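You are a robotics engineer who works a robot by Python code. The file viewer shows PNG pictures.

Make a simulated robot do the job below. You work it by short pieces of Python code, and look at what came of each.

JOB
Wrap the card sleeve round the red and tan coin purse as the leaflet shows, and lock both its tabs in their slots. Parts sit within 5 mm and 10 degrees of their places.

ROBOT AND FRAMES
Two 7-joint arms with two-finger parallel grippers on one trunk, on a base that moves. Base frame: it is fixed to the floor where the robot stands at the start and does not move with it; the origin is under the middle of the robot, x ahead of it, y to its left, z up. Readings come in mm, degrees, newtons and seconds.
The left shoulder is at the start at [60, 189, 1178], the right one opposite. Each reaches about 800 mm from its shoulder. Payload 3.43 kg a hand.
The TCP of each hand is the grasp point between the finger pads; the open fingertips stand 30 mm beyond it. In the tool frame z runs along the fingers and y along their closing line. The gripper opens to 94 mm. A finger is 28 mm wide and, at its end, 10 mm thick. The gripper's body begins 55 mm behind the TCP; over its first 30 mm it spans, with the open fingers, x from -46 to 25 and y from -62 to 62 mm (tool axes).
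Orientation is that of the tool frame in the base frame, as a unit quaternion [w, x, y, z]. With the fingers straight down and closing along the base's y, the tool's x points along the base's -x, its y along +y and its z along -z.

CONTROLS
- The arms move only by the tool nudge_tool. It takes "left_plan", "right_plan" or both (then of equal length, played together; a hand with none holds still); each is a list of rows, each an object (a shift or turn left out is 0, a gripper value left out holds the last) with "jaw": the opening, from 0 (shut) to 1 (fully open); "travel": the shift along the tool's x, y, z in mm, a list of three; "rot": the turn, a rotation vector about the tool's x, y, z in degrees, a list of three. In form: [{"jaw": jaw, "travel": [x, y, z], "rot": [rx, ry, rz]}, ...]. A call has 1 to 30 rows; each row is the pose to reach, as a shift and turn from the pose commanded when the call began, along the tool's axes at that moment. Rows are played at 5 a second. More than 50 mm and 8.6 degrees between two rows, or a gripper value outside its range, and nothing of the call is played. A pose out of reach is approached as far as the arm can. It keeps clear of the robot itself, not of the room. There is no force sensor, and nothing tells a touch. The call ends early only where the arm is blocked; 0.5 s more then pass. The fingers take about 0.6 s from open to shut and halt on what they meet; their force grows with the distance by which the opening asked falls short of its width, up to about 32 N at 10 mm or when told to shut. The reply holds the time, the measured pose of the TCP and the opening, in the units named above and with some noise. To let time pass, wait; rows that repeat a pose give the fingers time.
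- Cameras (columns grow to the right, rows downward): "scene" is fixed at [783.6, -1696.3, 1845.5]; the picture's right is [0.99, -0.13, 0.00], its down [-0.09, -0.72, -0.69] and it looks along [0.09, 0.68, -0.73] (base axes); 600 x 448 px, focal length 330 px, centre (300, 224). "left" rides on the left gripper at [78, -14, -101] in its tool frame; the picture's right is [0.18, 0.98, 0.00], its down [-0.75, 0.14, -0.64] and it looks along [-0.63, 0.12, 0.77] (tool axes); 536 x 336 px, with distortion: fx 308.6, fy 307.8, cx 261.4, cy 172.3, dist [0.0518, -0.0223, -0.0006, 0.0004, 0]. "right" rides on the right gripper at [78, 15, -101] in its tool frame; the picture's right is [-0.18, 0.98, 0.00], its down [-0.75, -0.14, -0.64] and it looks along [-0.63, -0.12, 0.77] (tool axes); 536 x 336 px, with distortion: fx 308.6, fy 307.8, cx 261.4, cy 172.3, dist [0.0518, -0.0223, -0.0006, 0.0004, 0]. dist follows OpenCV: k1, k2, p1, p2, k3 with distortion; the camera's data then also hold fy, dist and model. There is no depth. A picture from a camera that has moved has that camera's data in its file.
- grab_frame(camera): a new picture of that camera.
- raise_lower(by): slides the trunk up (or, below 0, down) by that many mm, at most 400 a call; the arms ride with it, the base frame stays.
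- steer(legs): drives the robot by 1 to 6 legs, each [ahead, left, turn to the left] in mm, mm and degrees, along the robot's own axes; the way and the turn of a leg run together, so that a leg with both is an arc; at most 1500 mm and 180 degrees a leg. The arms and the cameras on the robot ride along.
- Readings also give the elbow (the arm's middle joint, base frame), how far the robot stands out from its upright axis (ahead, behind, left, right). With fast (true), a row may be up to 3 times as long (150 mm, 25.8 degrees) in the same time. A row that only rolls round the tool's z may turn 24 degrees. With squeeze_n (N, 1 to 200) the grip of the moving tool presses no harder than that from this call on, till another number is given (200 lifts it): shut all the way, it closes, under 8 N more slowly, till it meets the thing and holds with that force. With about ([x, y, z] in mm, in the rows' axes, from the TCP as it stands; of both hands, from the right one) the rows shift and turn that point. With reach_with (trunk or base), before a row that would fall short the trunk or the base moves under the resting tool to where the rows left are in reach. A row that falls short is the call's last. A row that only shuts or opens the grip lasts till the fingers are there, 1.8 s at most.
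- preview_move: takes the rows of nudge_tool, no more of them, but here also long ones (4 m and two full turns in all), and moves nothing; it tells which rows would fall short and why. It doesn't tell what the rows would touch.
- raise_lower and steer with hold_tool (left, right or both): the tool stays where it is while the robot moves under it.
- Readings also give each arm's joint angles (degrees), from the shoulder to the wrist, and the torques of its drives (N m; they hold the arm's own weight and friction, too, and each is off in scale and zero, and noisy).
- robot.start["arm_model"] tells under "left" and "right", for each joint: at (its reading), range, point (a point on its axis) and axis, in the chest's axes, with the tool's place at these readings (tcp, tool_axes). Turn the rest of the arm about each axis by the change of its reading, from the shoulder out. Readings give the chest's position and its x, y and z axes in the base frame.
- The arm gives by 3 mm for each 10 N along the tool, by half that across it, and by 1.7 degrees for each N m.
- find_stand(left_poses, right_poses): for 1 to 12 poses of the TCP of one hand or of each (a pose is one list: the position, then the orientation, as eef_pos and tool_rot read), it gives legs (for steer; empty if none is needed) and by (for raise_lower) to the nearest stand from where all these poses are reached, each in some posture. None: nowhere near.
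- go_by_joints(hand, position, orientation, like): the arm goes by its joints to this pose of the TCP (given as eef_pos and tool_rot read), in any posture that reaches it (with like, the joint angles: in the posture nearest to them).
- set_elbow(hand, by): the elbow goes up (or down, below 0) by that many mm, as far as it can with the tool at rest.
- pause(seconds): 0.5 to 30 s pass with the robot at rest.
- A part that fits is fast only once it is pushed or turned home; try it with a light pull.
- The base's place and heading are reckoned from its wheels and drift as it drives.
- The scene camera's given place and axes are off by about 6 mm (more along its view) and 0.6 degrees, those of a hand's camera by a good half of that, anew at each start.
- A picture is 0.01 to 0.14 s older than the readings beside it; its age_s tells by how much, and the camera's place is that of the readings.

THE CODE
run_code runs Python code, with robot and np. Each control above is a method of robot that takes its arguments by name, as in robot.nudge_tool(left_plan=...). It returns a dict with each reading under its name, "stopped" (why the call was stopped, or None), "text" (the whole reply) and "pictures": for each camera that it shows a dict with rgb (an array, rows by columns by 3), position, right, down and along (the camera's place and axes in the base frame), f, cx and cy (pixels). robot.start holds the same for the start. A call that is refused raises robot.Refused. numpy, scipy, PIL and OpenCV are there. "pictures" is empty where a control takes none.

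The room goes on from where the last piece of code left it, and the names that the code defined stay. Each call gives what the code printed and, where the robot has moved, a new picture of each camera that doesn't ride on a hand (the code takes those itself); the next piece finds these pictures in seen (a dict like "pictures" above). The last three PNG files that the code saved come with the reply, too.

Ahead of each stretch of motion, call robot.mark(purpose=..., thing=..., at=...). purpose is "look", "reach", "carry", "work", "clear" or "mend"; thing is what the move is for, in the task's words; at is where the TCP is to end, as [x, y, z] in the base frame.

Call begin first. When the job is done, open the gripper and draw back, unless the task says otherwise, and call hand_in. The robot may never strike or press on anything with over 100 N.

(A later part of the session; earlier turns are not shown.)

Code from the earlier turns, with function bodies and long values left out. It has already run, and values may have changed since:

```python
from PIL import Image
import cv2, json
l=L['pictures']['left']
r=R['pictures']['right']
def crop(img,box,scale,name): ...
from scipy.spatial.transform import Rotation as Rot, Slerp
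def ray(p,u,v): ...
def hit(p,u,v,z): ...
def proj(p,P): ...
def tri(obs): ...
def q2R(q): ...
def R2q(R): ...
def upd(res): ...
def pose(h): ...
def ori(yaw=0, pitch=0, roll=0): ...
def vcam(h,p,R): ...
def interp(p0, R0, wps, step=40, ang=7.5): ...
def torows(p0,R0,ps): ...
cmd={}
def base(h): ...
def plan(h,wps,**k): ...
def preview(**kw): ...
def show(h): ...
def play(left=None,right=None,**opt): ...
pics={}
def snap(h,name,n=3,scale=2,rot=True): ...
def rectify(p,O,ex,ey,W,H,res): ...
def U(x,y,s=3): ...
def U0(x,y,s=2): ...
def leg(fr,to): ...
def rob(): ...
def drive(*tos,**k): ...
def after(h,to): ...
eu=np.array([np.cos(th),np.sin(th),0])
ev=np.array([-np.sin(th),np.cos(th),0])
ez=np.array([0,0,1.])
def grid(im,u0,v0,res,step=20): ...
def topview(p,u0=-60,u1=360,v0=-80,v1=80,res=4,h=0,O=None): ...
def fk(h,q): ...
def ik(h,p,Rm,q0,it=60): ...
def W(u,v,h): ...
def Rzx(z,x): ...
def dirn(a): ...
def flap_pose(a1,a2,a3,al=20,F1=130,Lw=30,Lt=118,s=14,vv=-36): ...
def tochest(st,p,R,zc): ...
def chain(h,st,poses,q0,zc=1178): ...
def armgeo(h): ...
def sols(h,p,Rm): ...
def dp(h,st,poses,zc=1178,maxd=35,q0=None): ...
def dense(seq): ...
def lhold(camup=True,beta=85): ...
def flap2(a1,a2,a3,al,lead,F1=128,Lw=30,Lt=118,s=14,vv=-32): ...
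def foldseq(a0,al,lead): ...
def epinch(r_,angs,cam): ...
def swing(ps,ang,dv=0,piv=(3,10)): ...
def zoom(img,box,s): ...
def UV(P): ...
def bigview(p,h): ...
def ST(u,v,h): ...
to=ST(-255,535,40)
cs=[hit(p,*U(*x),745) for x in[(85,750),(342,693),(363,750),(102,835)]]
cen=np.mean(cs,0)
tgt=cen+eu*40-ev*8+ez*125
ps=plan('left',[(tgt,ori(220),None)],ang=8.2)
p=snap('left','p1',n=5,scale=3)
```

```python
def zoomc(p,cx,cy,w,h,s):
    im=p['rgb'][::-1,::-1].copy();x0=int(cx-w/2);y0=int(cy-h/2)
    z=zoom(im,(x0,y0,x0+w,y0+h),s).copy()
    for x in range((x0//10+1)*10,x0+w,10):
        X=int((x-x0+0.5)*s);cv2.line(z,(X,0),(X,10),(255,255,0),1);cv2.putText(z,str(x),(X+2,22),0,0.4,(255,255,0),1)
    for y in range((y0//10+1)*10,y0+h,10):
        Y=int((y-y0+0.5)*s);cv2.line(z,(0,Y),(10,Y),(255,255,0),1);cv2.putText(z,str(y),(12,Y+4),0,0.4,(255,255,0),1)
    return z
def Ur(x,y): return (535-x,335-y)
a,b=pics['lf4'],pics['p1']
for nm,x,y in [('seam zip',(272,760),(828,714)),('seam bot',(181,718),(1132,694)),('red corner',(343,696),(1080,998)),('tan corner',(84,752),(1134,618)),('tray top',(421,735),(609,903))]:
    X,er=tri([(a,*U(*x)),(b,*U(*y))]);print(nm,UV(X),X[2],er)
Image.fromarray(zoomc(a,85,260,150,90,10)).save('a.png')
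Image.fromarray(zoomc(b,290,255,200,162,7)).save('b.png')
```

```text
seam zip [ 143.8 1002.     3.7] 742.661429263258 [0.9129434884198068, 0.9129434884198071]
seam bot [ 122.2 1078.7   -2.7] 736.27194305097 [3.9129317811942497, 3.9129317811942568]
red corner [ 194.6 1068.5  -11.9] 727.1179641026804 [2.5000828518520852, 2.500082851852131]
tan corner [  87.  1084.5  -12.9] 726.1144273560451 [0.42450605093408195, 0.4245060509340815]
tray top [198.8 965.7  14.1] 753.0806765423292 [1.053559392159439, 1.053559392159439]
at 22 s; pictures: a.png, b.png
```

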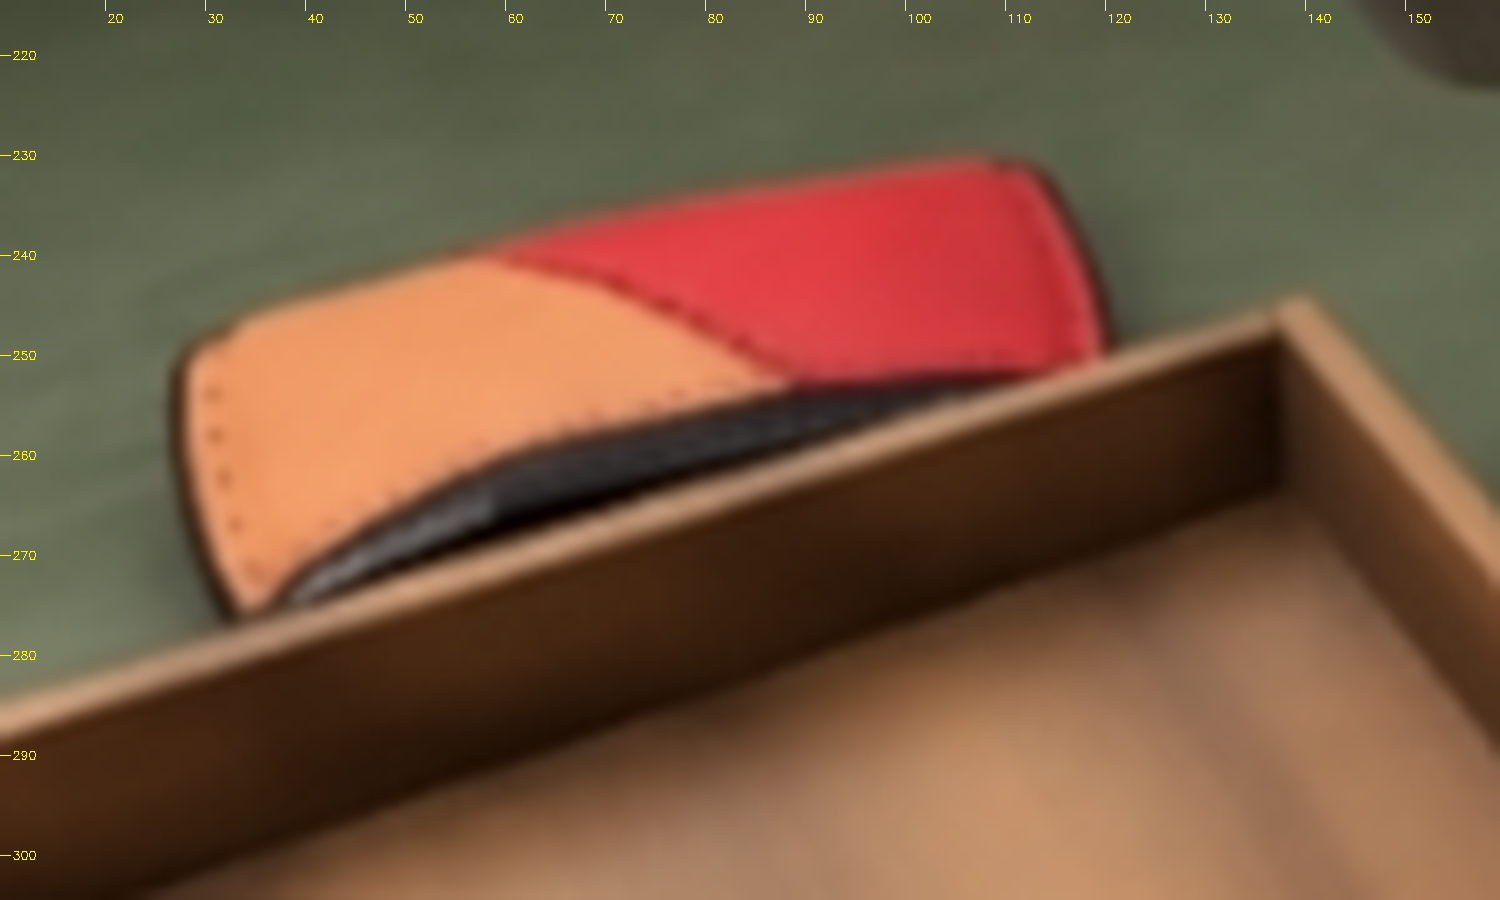

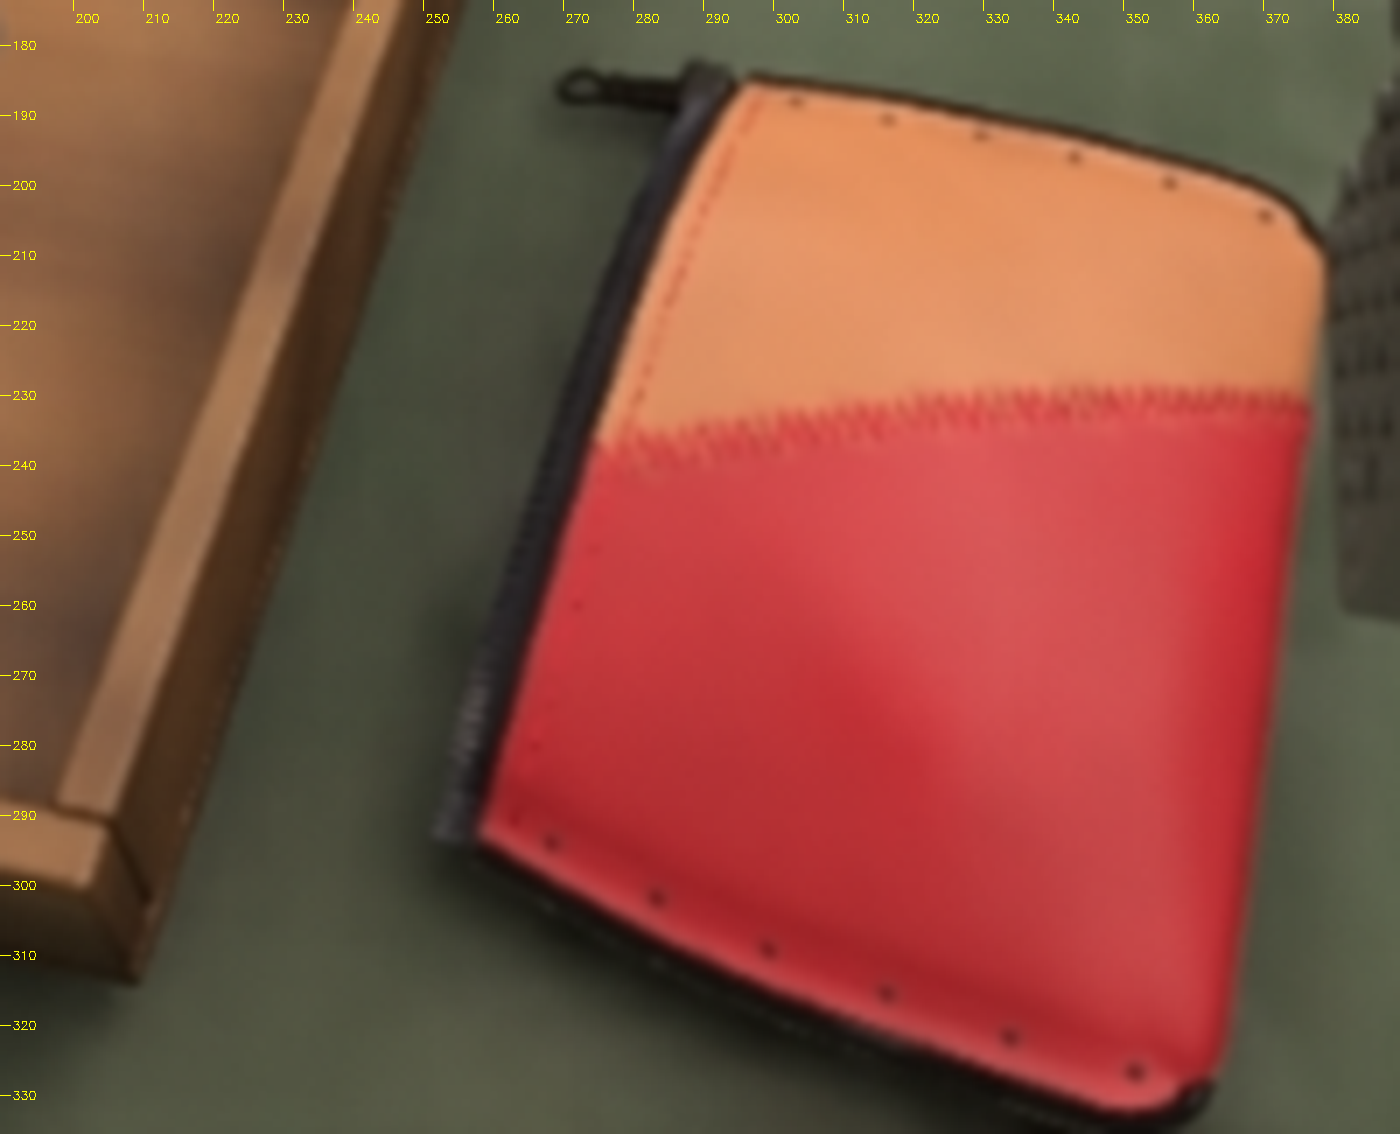

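```python
X,er=tri([(a,*Ur(139.8,244.0)),(b,*Ur(202,300))]);print(X,er)
o,d=ray(b,*Ur(209.3,314.2));t=(X[:2]-o[:2])@d[:2]/(d[:2]@d[:2]);print('table',o+d*t)
for nm,x,y in [('seam zip',(88.5,252.8),(274.8,237)),('dot1',(32.8,267),(316.3,190.6)),('dot2',(31.7,262),(329.5,192.8)),('dot3',(31,257.8),(343,196)),('dot4',(30.7,254),(356.6,199.6))]:
    X,er=tri([(a,*Ur(*x)),(b,*Ur(*y))]);print(nm,UV(X),X[2],er)
for z in(728,732):
    bo=[hit(b,*Ur(*x),z) for x in[(379,215),(376.5,240),(370,285),(364,322)]]
    zi=[hit(b,*Ur(*x),z+4) for x in[(281.5,198),(271,226),(260,260),(252,290)]]
    en=[hit(b,*Ur(*x),z) for x in[(330,189.3),(315,321)]]
    print(z,[UV(x)[:2].round(1).tolist() for x in bo+zi+en])
Image.fromarray(grid(rectify(b,W(20,1120,-8),eu,-ev,240,220,5),20,1120,5)).save('a.png')
```

```text
[182.1 829.8 754.3] [1.2122871752164726, 1.2122871752163982]
table [183.6 829.8 720.9]
seam zip [ 142.6 1001.7    4.3] 743.337319641191 [0.19023507217346233, 0.19023507217350738]
dot1 [  84.6 1028.9   -7.9] 731.1129226634857 [0.29020938036417804, 0.2902093803641782]
dot2 [  85.4 1040.9   -7.2] 731.8083387858647 [0.3735213347787503, 0.3735213347788148]
dot3 [  86.3 1053.    -7.7] 731.3324807928633 [0.5139823658714647, 0.513982365871525]
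dot4 [  87.6 1065.    -8.5] 730.4804167286377 [0.7757501318097111, 0.7757501318095309]
728 [[97.3, 1085.1], [121.7, 1082.5], [159.4, 1076.8], [185.5, 1072.5], [99.0, 999.3], [128.1, 995.6], [158.3, 993.0], [181.2, 992.2], [78.2, 1041.5], [191.6, 1039.3]]
732 [[99.9, 1084.1], [123.9, 1081.4], [161.0, 1075.9], [186.6, 1071.6], [101.6, 999.7], [130.2, 996.0], [159.9, 993.5], [182.4, 992.7], [81.1, 1041.2], [192.6, 1039.1]]
at 22 s; pictures: a.png
```

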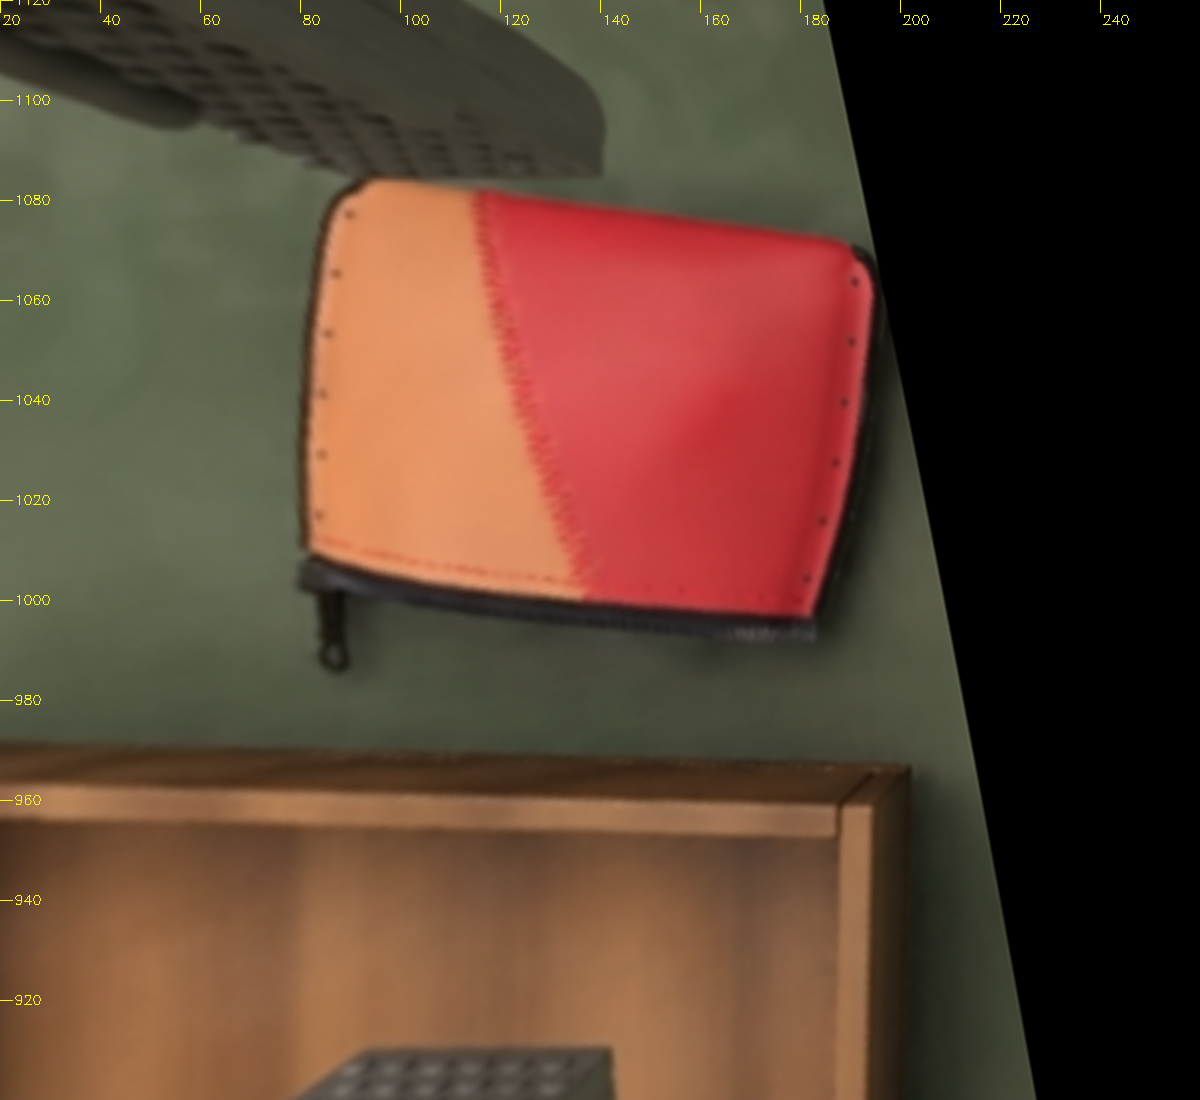

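```python
def WZ(u,v,z): P=W(u,v,0);P[2]=z;return P
yawp=39.7+180-7
t=WZ(137,1036,790)
robot.mark(purpose='reach',thing='red and tan coin purse',at=WZ(137,1036,754).tolist())
play(left=plan('left',[(t,ori(yawp),None)],step=25))
p=snap('left','p2',n=5,scale=3)
def toolview(p,h,zplane,res=6,xr=(-80,80),yr=(-80,80)):
    P,R=pose(h);ax=R.apply([-1,0,0]);ax[2]=0;ax/=np.linalg.norm(ax);ay=np.cross(ez,ax)
    c=np.array([P[0],P[1],zplane])
    im=grid(rectify(p,c+ax*xr[0]+ay*yr[1],ax,-ay,xr[1]-xr[0],yr[1]-yr[0],res),xr[0],yr[1],res,10)
    return im
im=toolview(p,'left',732)
for y in(-47,47): cv2.rectangle(im,((80-14)*6,(80-y)*6),((80+14)*6,int((80-y-np.sign(y)*10)*6)),(0,255,255),1)
Image.fromarray(im).save('a.png')
```

```text
left [ 91.2 843.2 790.3] z [   0.6    0.2 -100. ] y [ 54.3 -84.    0.2] w 93.8 q [48.2, 59.4, 37.3, 52.4, 0.7, 30.7, 125.9]
   err [ 1.6 -1.4  0.3] [ 0.1 -0.3  0.2]
at 24 s; pictures: scene, p2.png, a.png
```

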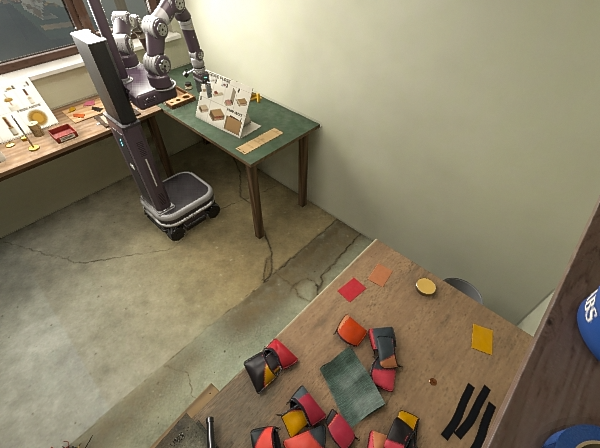

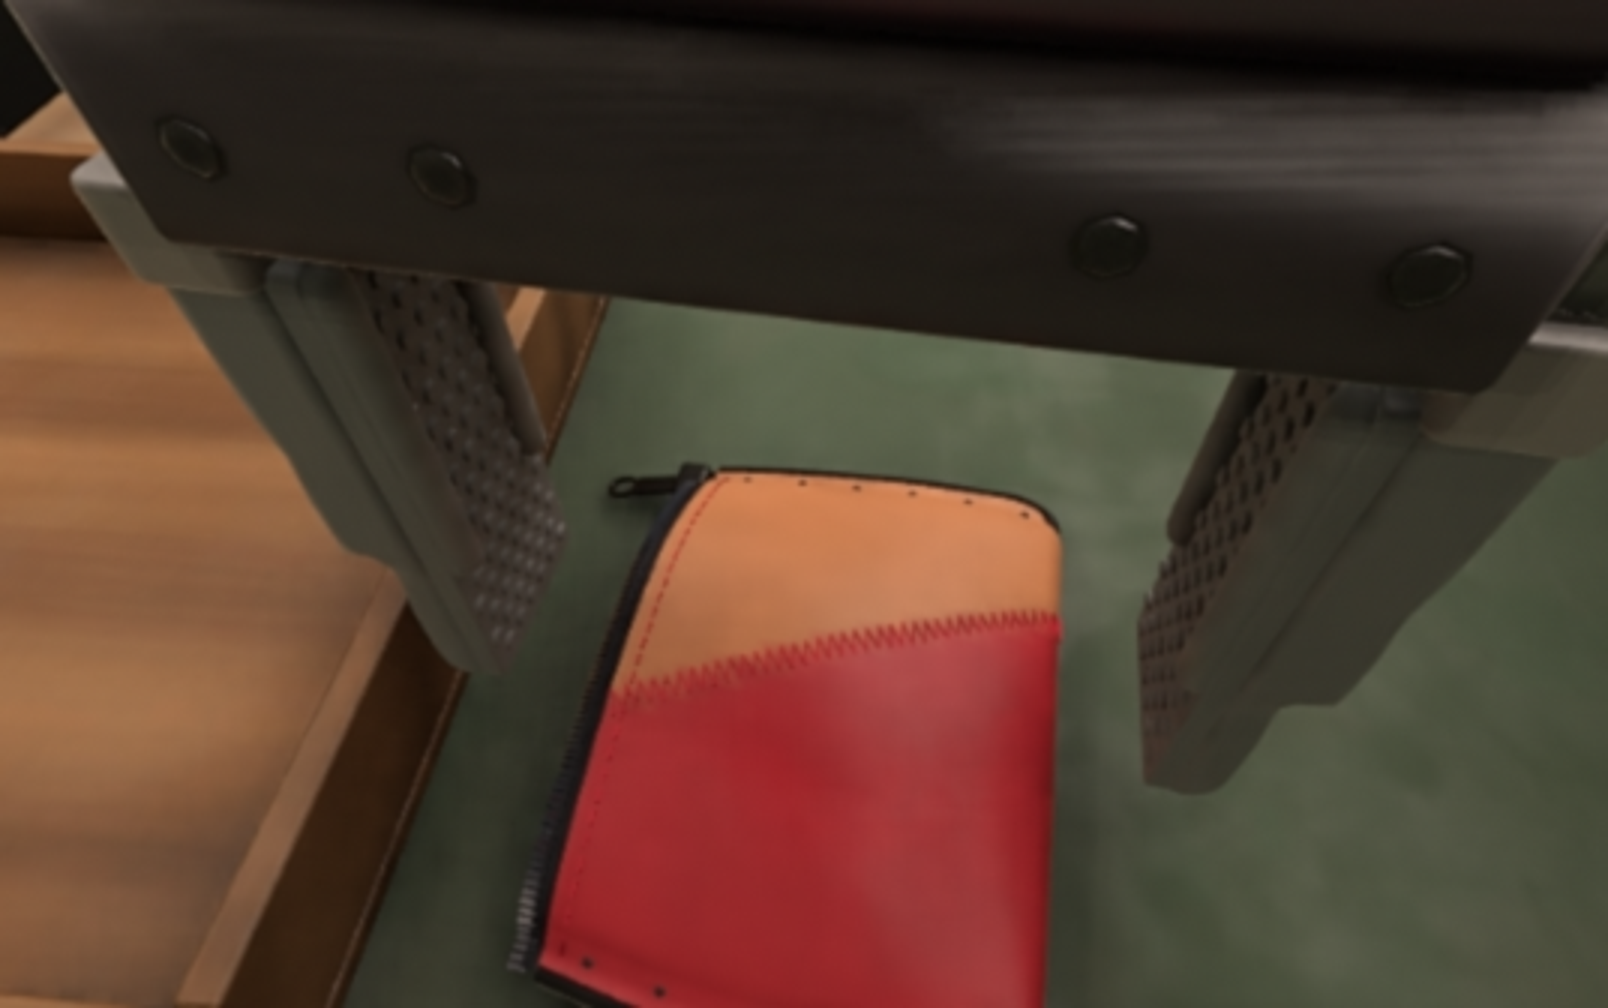

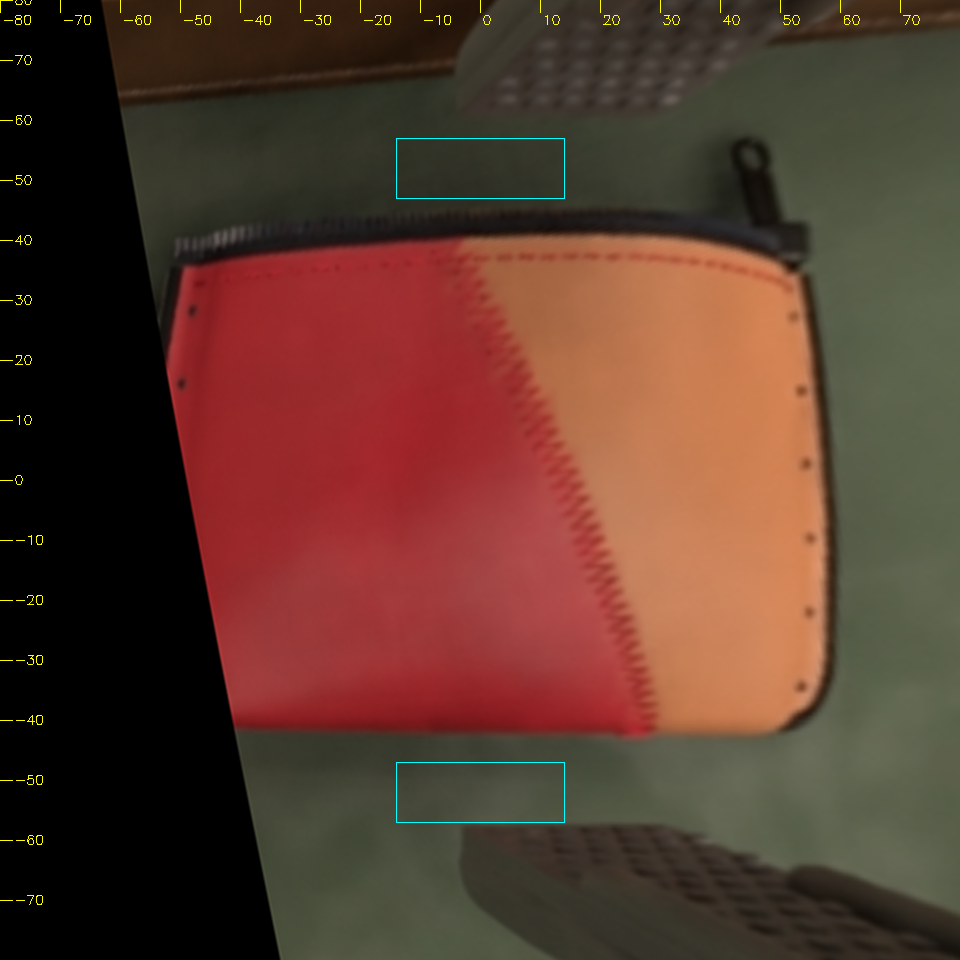

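```python
t=WZ(137,1036,752.5)
play(left=plan('left',[(t,None,None,4)]))
p=snap('left','p3',n=3,scale=3)
play(left=[(t,cmd['left'][1],0.0)],squeeze_n=12)
p=snap('left','p4',n=3,scale=3)
```

```text
left [ 91.5 844.8 760.1] z [   0.    0. -100.] y [ 54.5 -83.9   0. ] w 93.4 q [48.1, 66.7, 34.9, 47.6, 0.0, 30.9, 126.6]
   err [1.9 0.2 7.6] [-0.  -0.   0.3]
STOPPED stopped in row 1 (left hand): the arm was blocked; the commanded pose is now the measured one
clock: 27.0
left_eef_pos: [91.4, 845.6, 760.2]
left_tool_rot: [0.002, 0.959, 0.283, -0.001]
left_grip_width: 73.4
left_joint angles: [48.0, 66.2, 35.1, 47.9, -0.2, 30.9, 126.9]
left_joint torques: [-1.27, -13.96, -8.97, -5.76, -0.19, -0.45, 0.01]
left_elbow: [80.2, 679.8, 1182.6]
right_eef_pos: [466.0, 295.0, 944.7]
right_tool_rot: [0.0, -0.326, 0.945, -0.001]
right_grip_width: 94.1
right_joint angles: [-12.0, 17.6, 31.6, 121.4, -0.1, 9.4, 12.0]
right_joint torques: [-0.2, -8.37, -6.82, -1.56, 0.03, 0.13, 0.0]
right_elbow: [415.2, 233.2, 1410.8]
left joints allow a turn about the tool's z of: [290.0, -40.0]
trunk travel left (down, up): [-754.0, 236.0]
robot x, y, heading: [130.3, 197.8, 38.6]
stands out: [475.0, 260.0, 588.0, 266.0]
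chest position: [130.1, 199.9, 1182.2]
chest axes: [[0.7861, 0.6181, -0.0011], [-0.6181, 0.7861, -0.0008], [0.0004, 0.0013, 1.0]]
stopped in row 1 (left hand): the arm was blocked; the commanded pose is now the measured one
left [ 91.4 845.6 760.2] z [  -0.1   -0.4 -100. ] y [ 54.3 -84.    0.3] w 73.4 q [48.0, 66.2, 35.1, 47.9, -0.2, 30.9, 126.9]
at 27 s; pictures: scene, p3.png, p4.png
```

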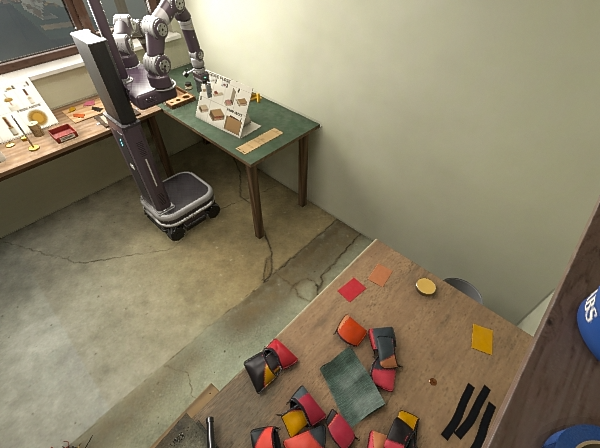

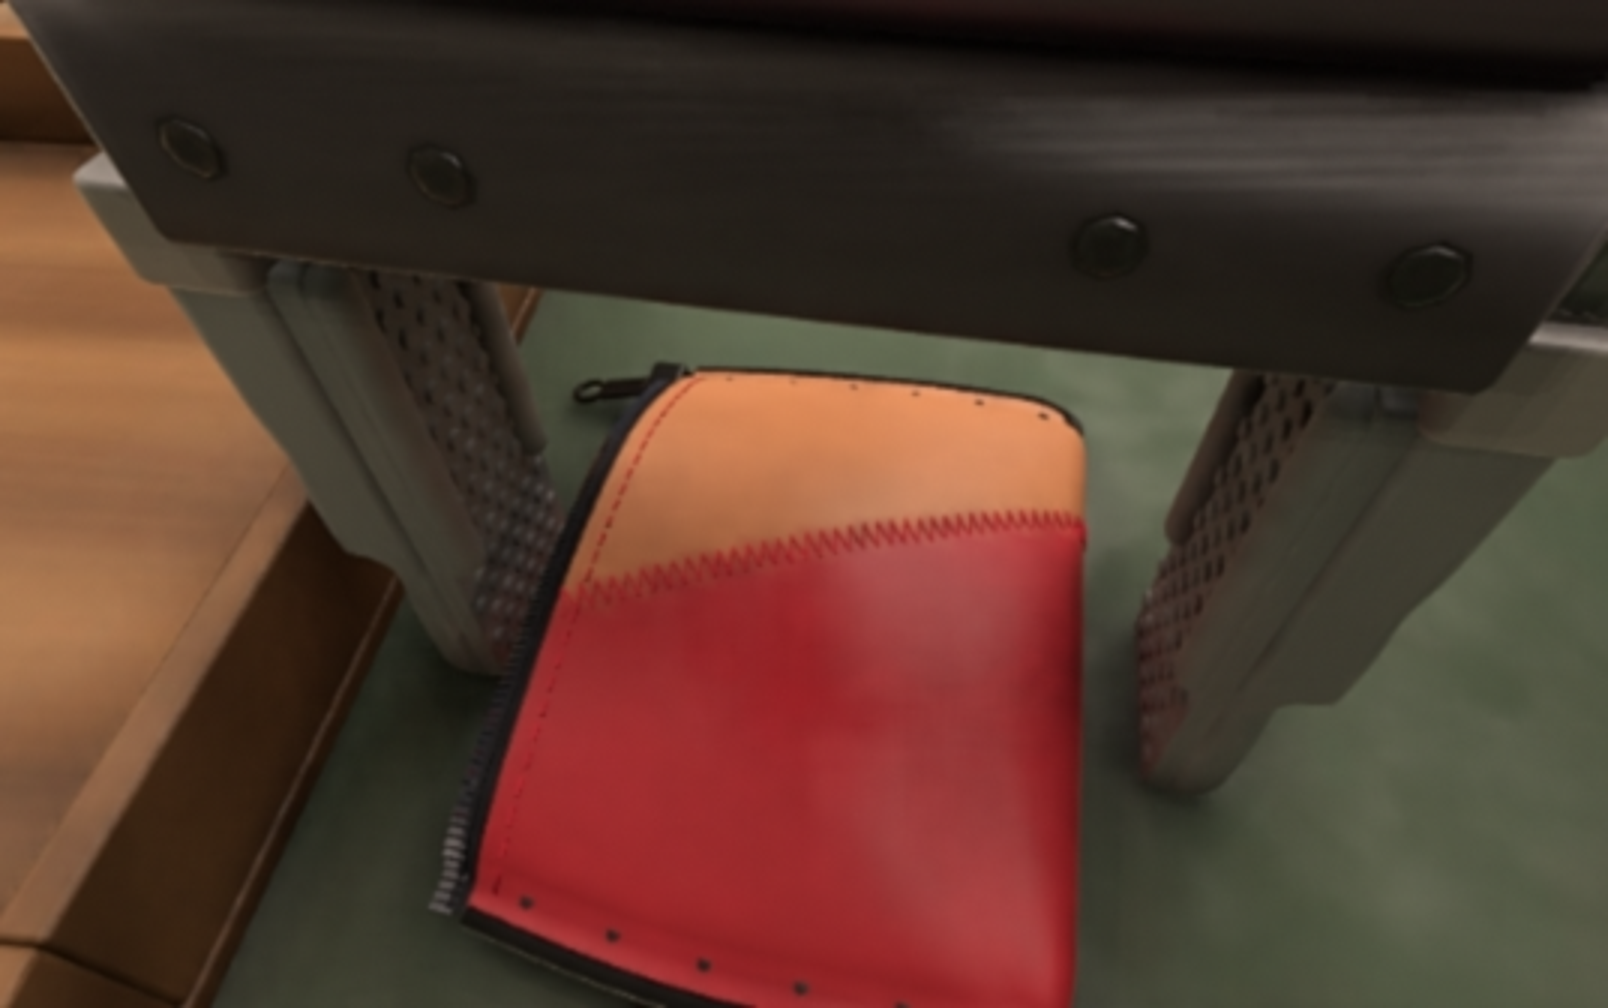

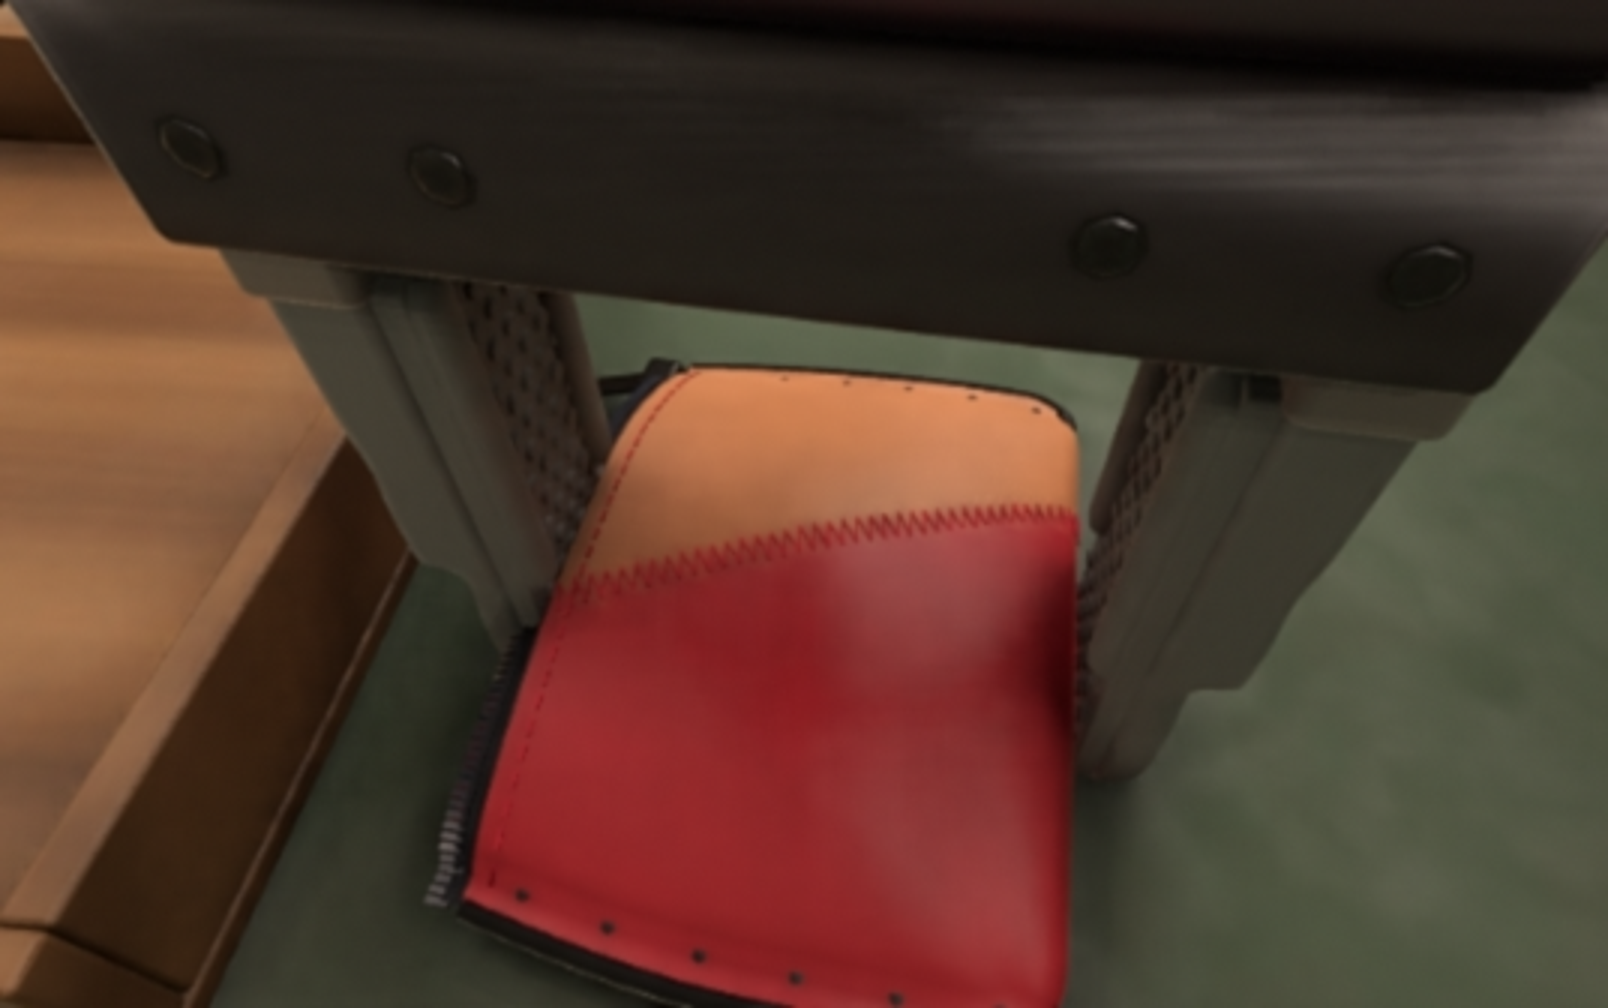

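```python
def snap_pose(p,h):
    # tool pose from the camera's nominal pose
    C=np.stack([p['right'],p['down'],p['along']],1)
    return np.array(p['position']),C
def corr(p,x):
    # x: shift (mm) and rotation (deg) in the camera's own axes
    C=np.stack([p['right'],p['down'],p['along']],1);q=dict(p)
    q['position']=np.array(p['position'])+C@x[:3];C2=C@Rot.from_rotvec(x[3:6],degrees=True).as_matrix()
    q['right'],q['down'],q['along']=C2.T;return q
def dark(p,x,y,rad=3):
    g=p['rgb'].astype(float).sum(2);xi,yi=int(round(x)),int(round(y))
    w=g[max(yi-rad,0):yi+rad+1,xi-rad:xi+rad+1];w=np.clip(np.median(w)-w,0,None);w=np.clip(w-0.4*w.max(),0,None)
    Y,X=np.mgrid[max(yi-rad,0):yi+rad+1,xi-rad:xi+rad+1];return (w*X).sum()/w.sum(),(w*Y).sum()/w.sum()
obs={
 't0':{'p1':Ur(303.3,188.2),'p2':U(748,480)},
 't1':{'lf4':Ur(32.8,267),'p1':Ur(316.3,190.6),'p2':U(802,483)},
 't2':{'lf4':Ur(31.7,262),'p1':Ur(329.5,192.8),'p2':U(857,488),'p3':U(853,386)},
 't3':{'lf4':Ur(31,257.8),'p1':Ur(343,196),'p2':U(912,493),'p3':U(915,393)},
 't4':{'lf4':Ur(30.7,254),'p1':Ur(356.6,199.6),'p2':U(968,502),'p3':U(979,402)},
 't5':{'p1':Ur(370.2,204.4),'p2':U(1025,515),'p3':U(1044,416)},
 'r0':{'p1':Ur(268.3,294),'p2':U(587,962),'p3':U(526,903)},
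 'r1':{'p1':Ur(283.2,301.8),'p2':U(659,991),'p3':U(612,935)},
 'r2':{'p1':Ur(299.2,309.1),'p3':U(703,965)},
 'r3':{'p1':Ur(316,315.5),'p3':U(800,988)},
 'ring':{'p1':Ur(272.6,186),'p2':U(623,487),'p3':U(590,392)},
 'seam':{'lf4':Ur(88.5,252.8),'p1':Ur(274.8,237),'p2':U(612,692),'p3':U(562,595)},
 'tray':{'lf4':Ur(137.6,246.6),'p1':Ur(197.6,288.2),'p2':U(179,1003)},
}
from scipy.optimize import least_squares
names=list(obs)
X0=np.array([tri([(pics[k],*v) for k,v in obs[n].items()])[0] for n in names])
for n,X in zip(names,X0): print(n,UV(X)[:2],X[2].round(1),np.round(tri([(pics[k],*v) for k,v in obs[n].items()])[1],1))
print(tri([(pics['p1'],*obs['t4']['p1']),(pics['p3'],*obs['t4']['p3'])]),tri([(pics['p1'],*obs['r0']['p1']),(pics['p3'],*obs['r0']['p3'])]))
def resid(z):
    x=z[:6];P=z[6:].reshape(-1,3);r_=[]
    cs={k:corr(pics[k],x) for k in('lf4','p1','p2','p3')}
    for n,X in zip(names,P):
        for k,v in obs[n].items(): r_+=list((proj(cs[k],X)[0]-v)/0.7)
    return np.r_[r_,x[:3]/np.array([3,3,5]),x[3:6]/0.35]
so=least_squares(resid,np.r_[np.zeros(6),X0.ravel()]);print(np.round(so.x[:6],2),np.sqrt(np.mean(so.fun**2)));print(so.x[6:].reshape(-1,3)[:,2])
print(np.sqrt(np.diag(np.linalg.inv(so.jac.T@so.jac)))[:9].round(2))
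Image.fromarray(np.hstack([zoomc(pics['lf4'],170,190,70,100,10),zoomc(pics['lf3'],395,230,70,100,10)])).save('a.png')
```

```text
t0 [ 102.4 1017.4] 756.4 [0.3 0.3]
t1 [  84.5 1027.1] 732.6 [0.5 2.  2. ]
t2 [  85.1 1039.2] 733.4 [0.8 1.9 1.5 0.8]
t3 [  86.  1051.2] 733.1 [1.1 2.  1.7 0.8]
t4 [  87.1 1063.5] 732.2 [1.5 1.8 1.7 1. ]
t5 [  95.  1074.2] 739.1 [1.1 1.5 0.5]
r0 [ 185.4 1004.8] 745.8 [0.7 1.6 0.9]
r1 [ 188.3 1015.5] 745.6 [0.7 1.5 0.8]
r2 [ 191.7 1027.2] 747.7 [0.1 0.1]
r3 [ 193.7 1038.1] 749.5 [0. 0.]
ring [ 91.  988.7] 736.6 [0.9 1.5 1. ]
seam [142.9 999.4] 744.9 [0.9 2.4 1.7 1. ]
tray [193.3 958.6] 756.7 [1.7 1.9 2.5]
(array([ 38.7, 837.6, 739.8]), [0.5057275299081775, 0.5057275299079375]) (array([146.8, 852.4, 745.8]), [0.20806607114249373, 0.2080660711421196])
[ 0.8  3.9  7.8  0.1  0.8 -0.7] 1.2884680862733122
[744.4 736.2 736.1 736.  735.4 733.4 731.8 730.1 733.3 732.3 727.2 747.1 760. ]
[1.1 2.6 2.4 0.1 0.1 0.2 2.5 3.  5.5]
at 27 s; pictures: a.png
```

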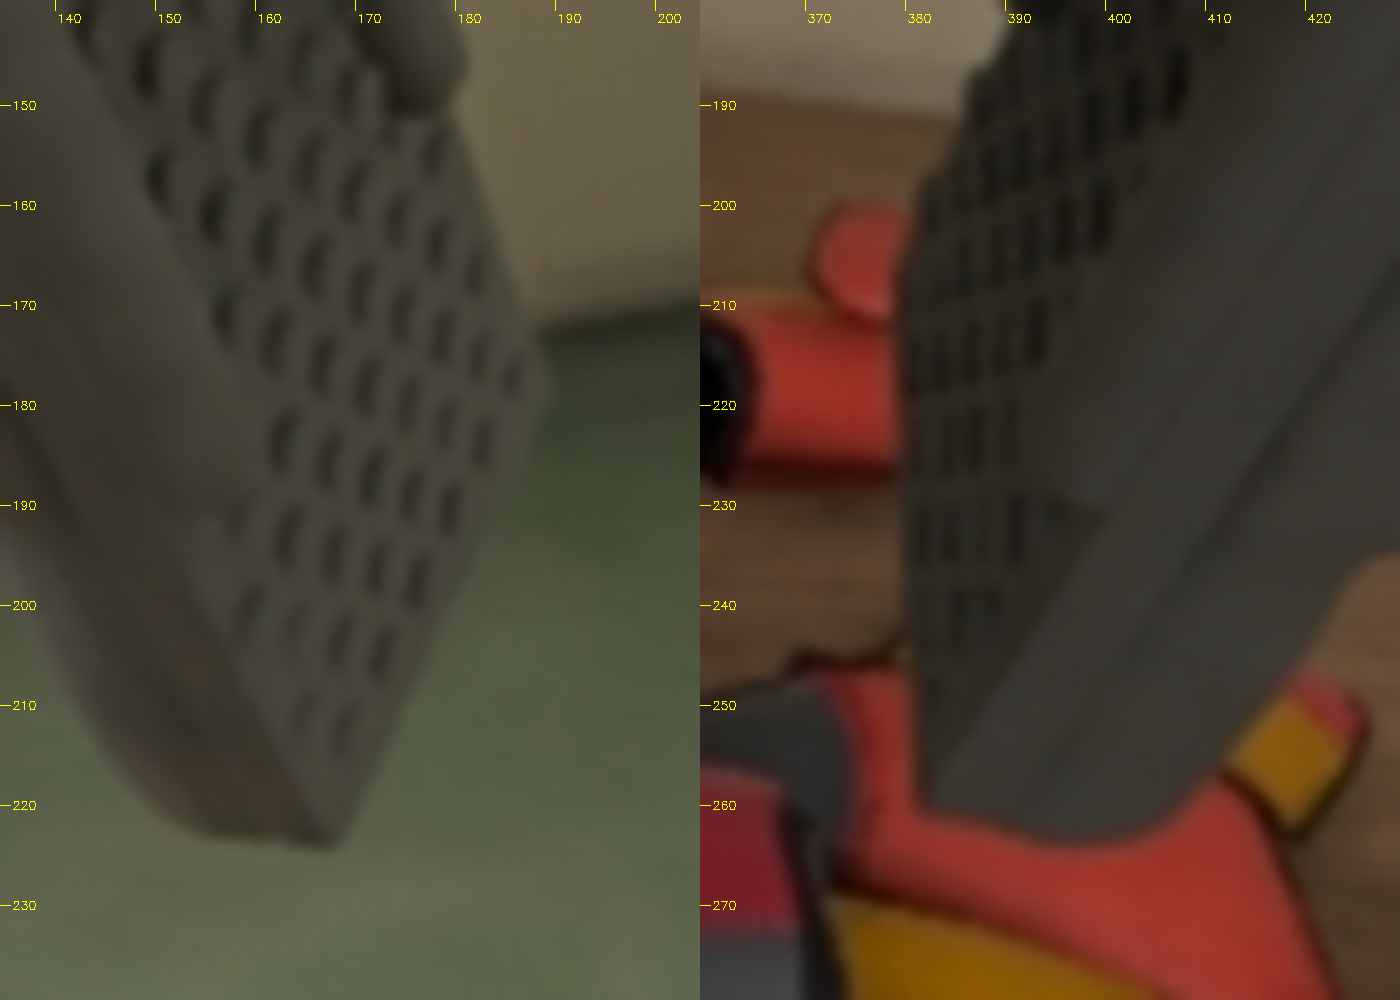

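```python
np.set_printoptions(precision=2,suppress=True)
rs=[robot.grab_frame(camera='left') for i in range(12)]
P=np.array([x['left_eef_pos'] for x in rs]);Cp=np.array([x['pictures']['left']['position'] for x in rs]);Al=np.array([x['pictures']['left']['along'] for x in rs])
print(P.mean(0),P.std(0),Cp.mean(0),Cp.std(0),np.degrees(Al.std(0)),[x['clock'] for x in rs][::4])
Rm=Rot.concatenate([q2R(x['left_tool_rot']) for x in rs]).mean();pp=rs[0]['pictures']['left']
print('cam in tool',Rm.inv().apply(Cp.mean(0)-P.mean(0)),[ (1000*Rm.inv().apply(np.mean([x['pictures']['left'][k] for x in rs],0))).round(1) for k in('right','down','along')])
NOM={'left':dict(pp,position=Rm.inv().apply(Cp.mean(0)-P.mean(0)),**{k:Rm.inv().apply(np.mean([x['pictures']['left'][k] for x in rs],0)) for k in('right','down','along')})}
rs2=[robot.grab_frame(camera='right') for i in range(12)]
P2=np.array([x['right_eef_pos'] for x in rs2]);Rm2=Rot.concatenate([q2R(x['right_tool_rot']) for x in rs2]).mean()
NOM['right']=dict(rs2[0]['pictures']['right'],position=Rm2.inv().apply(np.mean([x['pictures']['right']['position'] for x in rs2],0)-P2.mean(0)),**{k:Rm2.inv().apply(np.mean([x['pictures']['right'][k] for x in rs2],0)) for k in('right','down','along')})
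print(NOM['right']['position'])
FL=[(Ur(168.3,224.2),(14,1)),(Ur(189.5,178.5),(-14,1)),(Ur(381.3,260.5),(14,-1)),(Ur(379,208),(-14,-1))]
for px,(x,s_) in FL: print(np.array(px),proj(NOM['left'],[x,s_*46.9,30])[0], hit(NOM['left'],*px,30))
Image.fromarray(np.hstack([zoomc(pics['rt2'],160,215,70,100,10),zoomc(pics['rt2'],380,180,70,100,10)])).save('a.png')
for x in rs[:3]: print(x['left_joint torques'])
```

```text
Traceback (most recent call last):
  File "code31", line 4, in <module>
    P=np.array([x['left_eef_pos'] for x in rs]);Cp=np.array([x['pictures']['left']['position'] for x in rs]);Al=np.array([x['pictures']['left']['along'] for x in rs])
                ~^^^^^^^^^^^^^^^^
KeyError: 'left_eef_pos'
at 27 s; pictures: none, as the robot has not moved
```

```python
print(rs[0].keys(),rs[0]['text'])
Cp=np.array([x['pictures']['left']['position'] for x in rs]);Al=np.array([x['pictures']['left']['along'] for x in rs])
print(Cp,np.degrees(Al.std(0)))
P,Rm=pose('left')
print('cam in tool',Rm.inv().apply(Cp.mean(0)-P),[ (1000*Rm.inv().apply(np.mean([x['pictures']['left'][k] for x in rs],0))).round(1) for k in('right','down','along')])
for h,pp in(('left',l),('right',r)):
    P=np.array(robot.start[h+'_eef_pos']);Rm=q2R(robot.start[h+'_tool_rot'])
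    print(h,Rm.inv().apply(pp['position']-P),[(1000*Rm.inv().apply(pp[k])).round(1) for k in('right','down','along')])
res=robot.preview_move(left_plan=[{'travel':[0,0,-1]}]);print(res.keys())
```

```text
dict_keys(['stopped', 'text', 'taken', 'pictures']) taken
[[148.1 902.1 861.4]
 [148.1 902.1 861.4]
 [148.1 902.1 861.4]
 [148.1 902.1 861.4]
 [148.1 902.1 861.4]
 [148.1 902.1 861.4]
 [148.1 902.1 861.4]
 [148.1 902.1 861.4]
 [148.1 902.1 861.4]
 [148.1 902.1 861.4]
 [148.1 902.1 861.4]
 [148.1 902.1 861.4]] [0. 0. 0.]
cam in tool [  77.98  -16.33 -101.49] [array([184.3, 982.8,   4. ]), array([-753.3,  143.9, -641.6]), array([-631.2,  115.2,  767. ])]
left [ 77.7  -14.5  -99.44] [array([184.9, 982.7,  -0.8]), array([-753.3,  141.2, -642.3]), array([-631.1,  119.4,  766.4])]
right [  76.8    15.5  -100.65] [array([-183.6,  983. ,   -0.1]), array([-752.9, -140.7, -642.9]), array([-632. , -118. ,  765.9])]
dict_keys(['stopped', 'text', 'every row is in reach', 'pictures'])
at 27 s; pictures: scene
```

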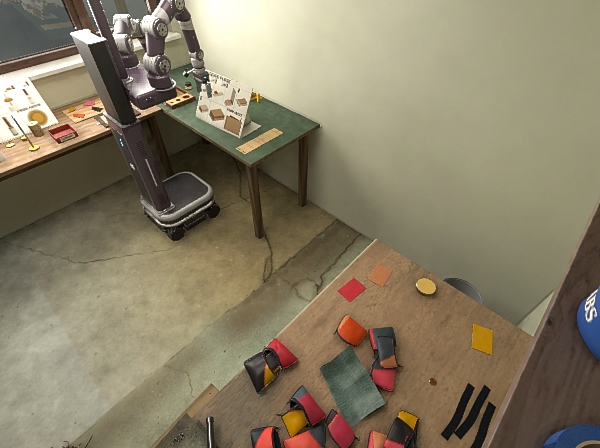

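```python
def nomcam(h):
    s_=1 if h=='left' else -1;Rz=Rot.from_euler('z',-10.62*s_,degrees=True);t_=np.radians(39.97)
    d=dict(l);d.update(position=np.array([77.8,-14.5*s_,-100.8]),right=Rz.apply([0,1,0]),down=Rz.apply([-np.cos(t_),0,-np.sin(t_)]),along=Rz.apply([-np.sin(t_),0,np.cos(t_)]));return d
NOM={h:nomcam(h) for h in('left','right')}
def toolof(p,h):
    n_=NOM[h];C=np.stack([p['right'],p['down'],p['along']],1);Cn=np.stack([n_['right'],n_['down'],n_['along']],1)
    R=Rot.from_matrix(C@Cn.T);return np.array(p['position'])-R.apply(n_['position']),R
def true(h): return toolof(robot.grab_frame(camera=h)['pictures'][h],h)
for k in('p1','p2','p3','p4'):
    P,R=toolof(pics[k],'left');print(k,P,UV(P),R.apply([0,0,1])*100)
print(WZ(137,1036,752.5))
FL=[(Ur(168.3,224.2),(14,1)),(Ur(189.5,178.5),(-14,1)),(Ur(381.3,260.5),(14,-1)),(Ur(379,208),(-14,-1))]
for px,(x,s_) in FL: print(np.array(px),proj(NOM['left'],[x,s_*46.9,30])[0], hit(NOM['left'],*px,30))
def resid(z,usef=True):
    x=z[:6];g=z[6:10];P=z[10:].reshape(-1,3);r_=[]
    cs={k:corr(pics[k],x) for k in('lf4','p1','p2','p3')}
    for n,X in zip(names,P):
        for k,v in obs[n].items(): r_+=list((proj(cs[k],X)[0]-v)/0.7)
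    c=corr(NOM['left'],x)
    if usef:
        for px,(xx,s_) in FL: r_+=list((proj(c,[np.sign(xx)*(14+g[0])+g[3],s_*(46.9+g[1]),30+g[2]])[0]-px)/0.7)
    return np.r_[r_,x[:3]/np.array([3,3,5]),x[3:6]/0.35,g/np.array([1,1,1.5,0.5])]
so=least_squares(resid,np.r_[np.zeros(10),X0.ravel()],loss='soft_l1');print(so.x[:10],np.sqrt(np.mean(so.fun**2)));print(so.x[10:].reshape(-1,3)[:,2])
print(so.fun.round(1))
Image.fromarray(np.hstack([zoomc(pics['rt2'],160,215,70,100,10),zoomc(pics['rt2'],380,180,70,100,10)])).save('a.png')
```

```text
p1 [136.21 845.27 863.38] [ 173.25 1006.76  124.38] [  -0.02   -0.12 -100.  ]
p2 [ 90.94 842.83 789.62] [ 136.86 1033.8    50.62] [   0.62    0.23 -100.  ]
p3 [ 89.88 845.8  759.37] [ 137.94 1036.77   20.37] [   0.12   -0.07 -100.  ]
p4 [ 90.35 847.6  760.81] [ 139.45 1037.85   21.81] [  -0.28   -0.08 -100.  ]
[ 89.64 844.61 752.5 ]
[366.7 110.8] [363.63 115.01] [16.36 47.42 30.  ]
[345.5 156.5] [342.71 160.7 ] [-11.05  47.35  30.  ]
[153.7  74.5] [162.08  80.14] [ 15.9  -50.38  30.  ]
[156 127] [163.39 133.28] [-10.97 -50.35  30.  ]
[-0.48  1.44  6.88  0.03  0.52 -0.04 -0.88  0.3  -0.22 -0.02] 1.3113209892679134
[745.99 736.22 735.88 735.62 735.04 733.04 732.1  729.86 733.9  732.82 727.45 747.13 759.61]
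[-0.2  0.2  0.1 -0.2 -0.   0.2  1.2  2.  -0.7 -0.7 -0.1 -0.2 -0.1  0.5 -2.5 -1.6  1.4  0.6 -0.  -0.1 -0.   0.6 -2.6 -2.4  1.2  0.6  0.3  0.1  0.   0.5 -2.6
 -2.3  1.6  0.4 -0.2  1.  -2.4 -2.1  2.   0.4  1.9  0.  -3.3 -3.2  0.4  1.4  2.  -0.  -3.4 -2.3  0.4  1.5 -0.1 -1.   0.1  0.4 -0.2 -1.1  0.2  0.4  0.5  0.8
 -2.9 -1.9  0.6  0.5 -0.1 -0.4  0.3  0.1 -3.1 -3.6  0.7  1.5  0.5  0.4  1.3  1.9 -0.4 -0.7 -0.2  1.  -0.1  0.2  0.4 -1.3 -0.2 -0.1 -0.2  0.5  1.4  0.1  1.5
 -0.1 -0.9  0.3 -0.1 -0. ]
at 27 s; pictures: a.png
```

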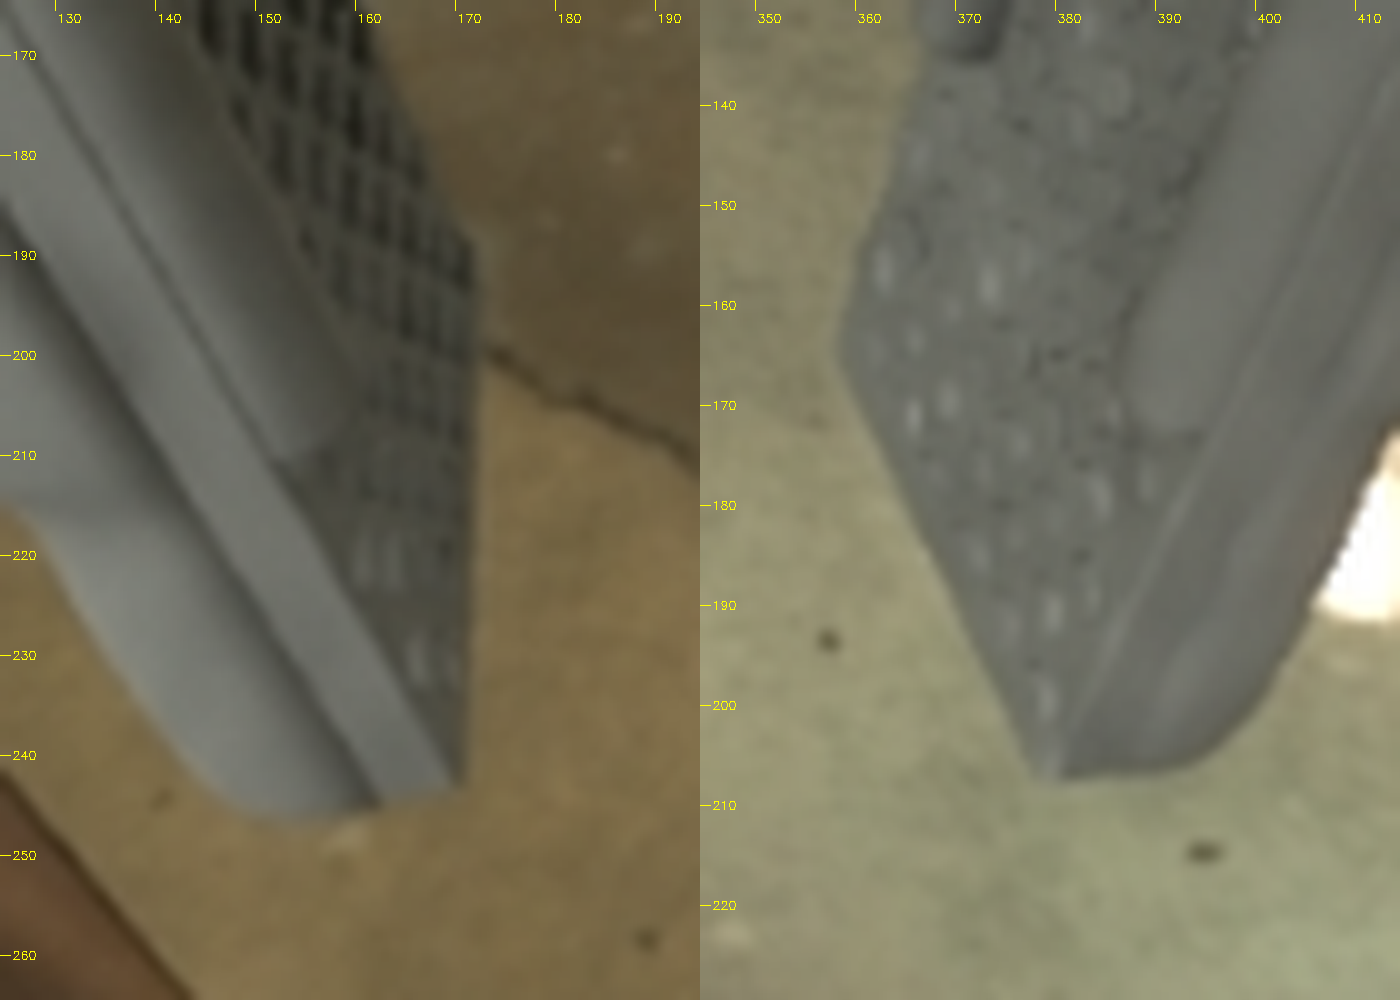

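```python
np.set_printoptions(precision=1,suppress=True)
x,y,hd=rob()
carry=np.array([x,y,0])+Rot.from_euler('z',hd,degrees=True).apply([275,545,1005.])
P0,R0=pose('left')
ps=plan('left',[((P0[0],P0[1],815),ori(yawp),None)],step=20)
yaw1=hd+8.7;n=9
for i in range(1,n+1):
    t_=i/n;ps.append((np.array([P0[0],P0[1],815])*(1-t_)+carry*t_,ori(yawp+(yaw1-yawp)*t_),None))
preview(left=ps)
robot.mark(purpose='carry',thing='red and tan coin purse',at=carry.tolist())
play(left=ps)
p=snap('left','p5',n=3,scale=3)
```

```text
every row is in reach
Traceback (most recent call last):
  File "code34", line 12, in <module>
    play(left=ps)
    ~~~~^^^^^^^^^
  File "code5", line 38, in play
    res=upd(robot.nudge_tool(**a,**opt))
            ~~~~~~~~~~~~~~~~^^^^^^^^^^^
Refused: row 4 steps farther than a row can; nothing moved
at 27 s; pictures: scene
```

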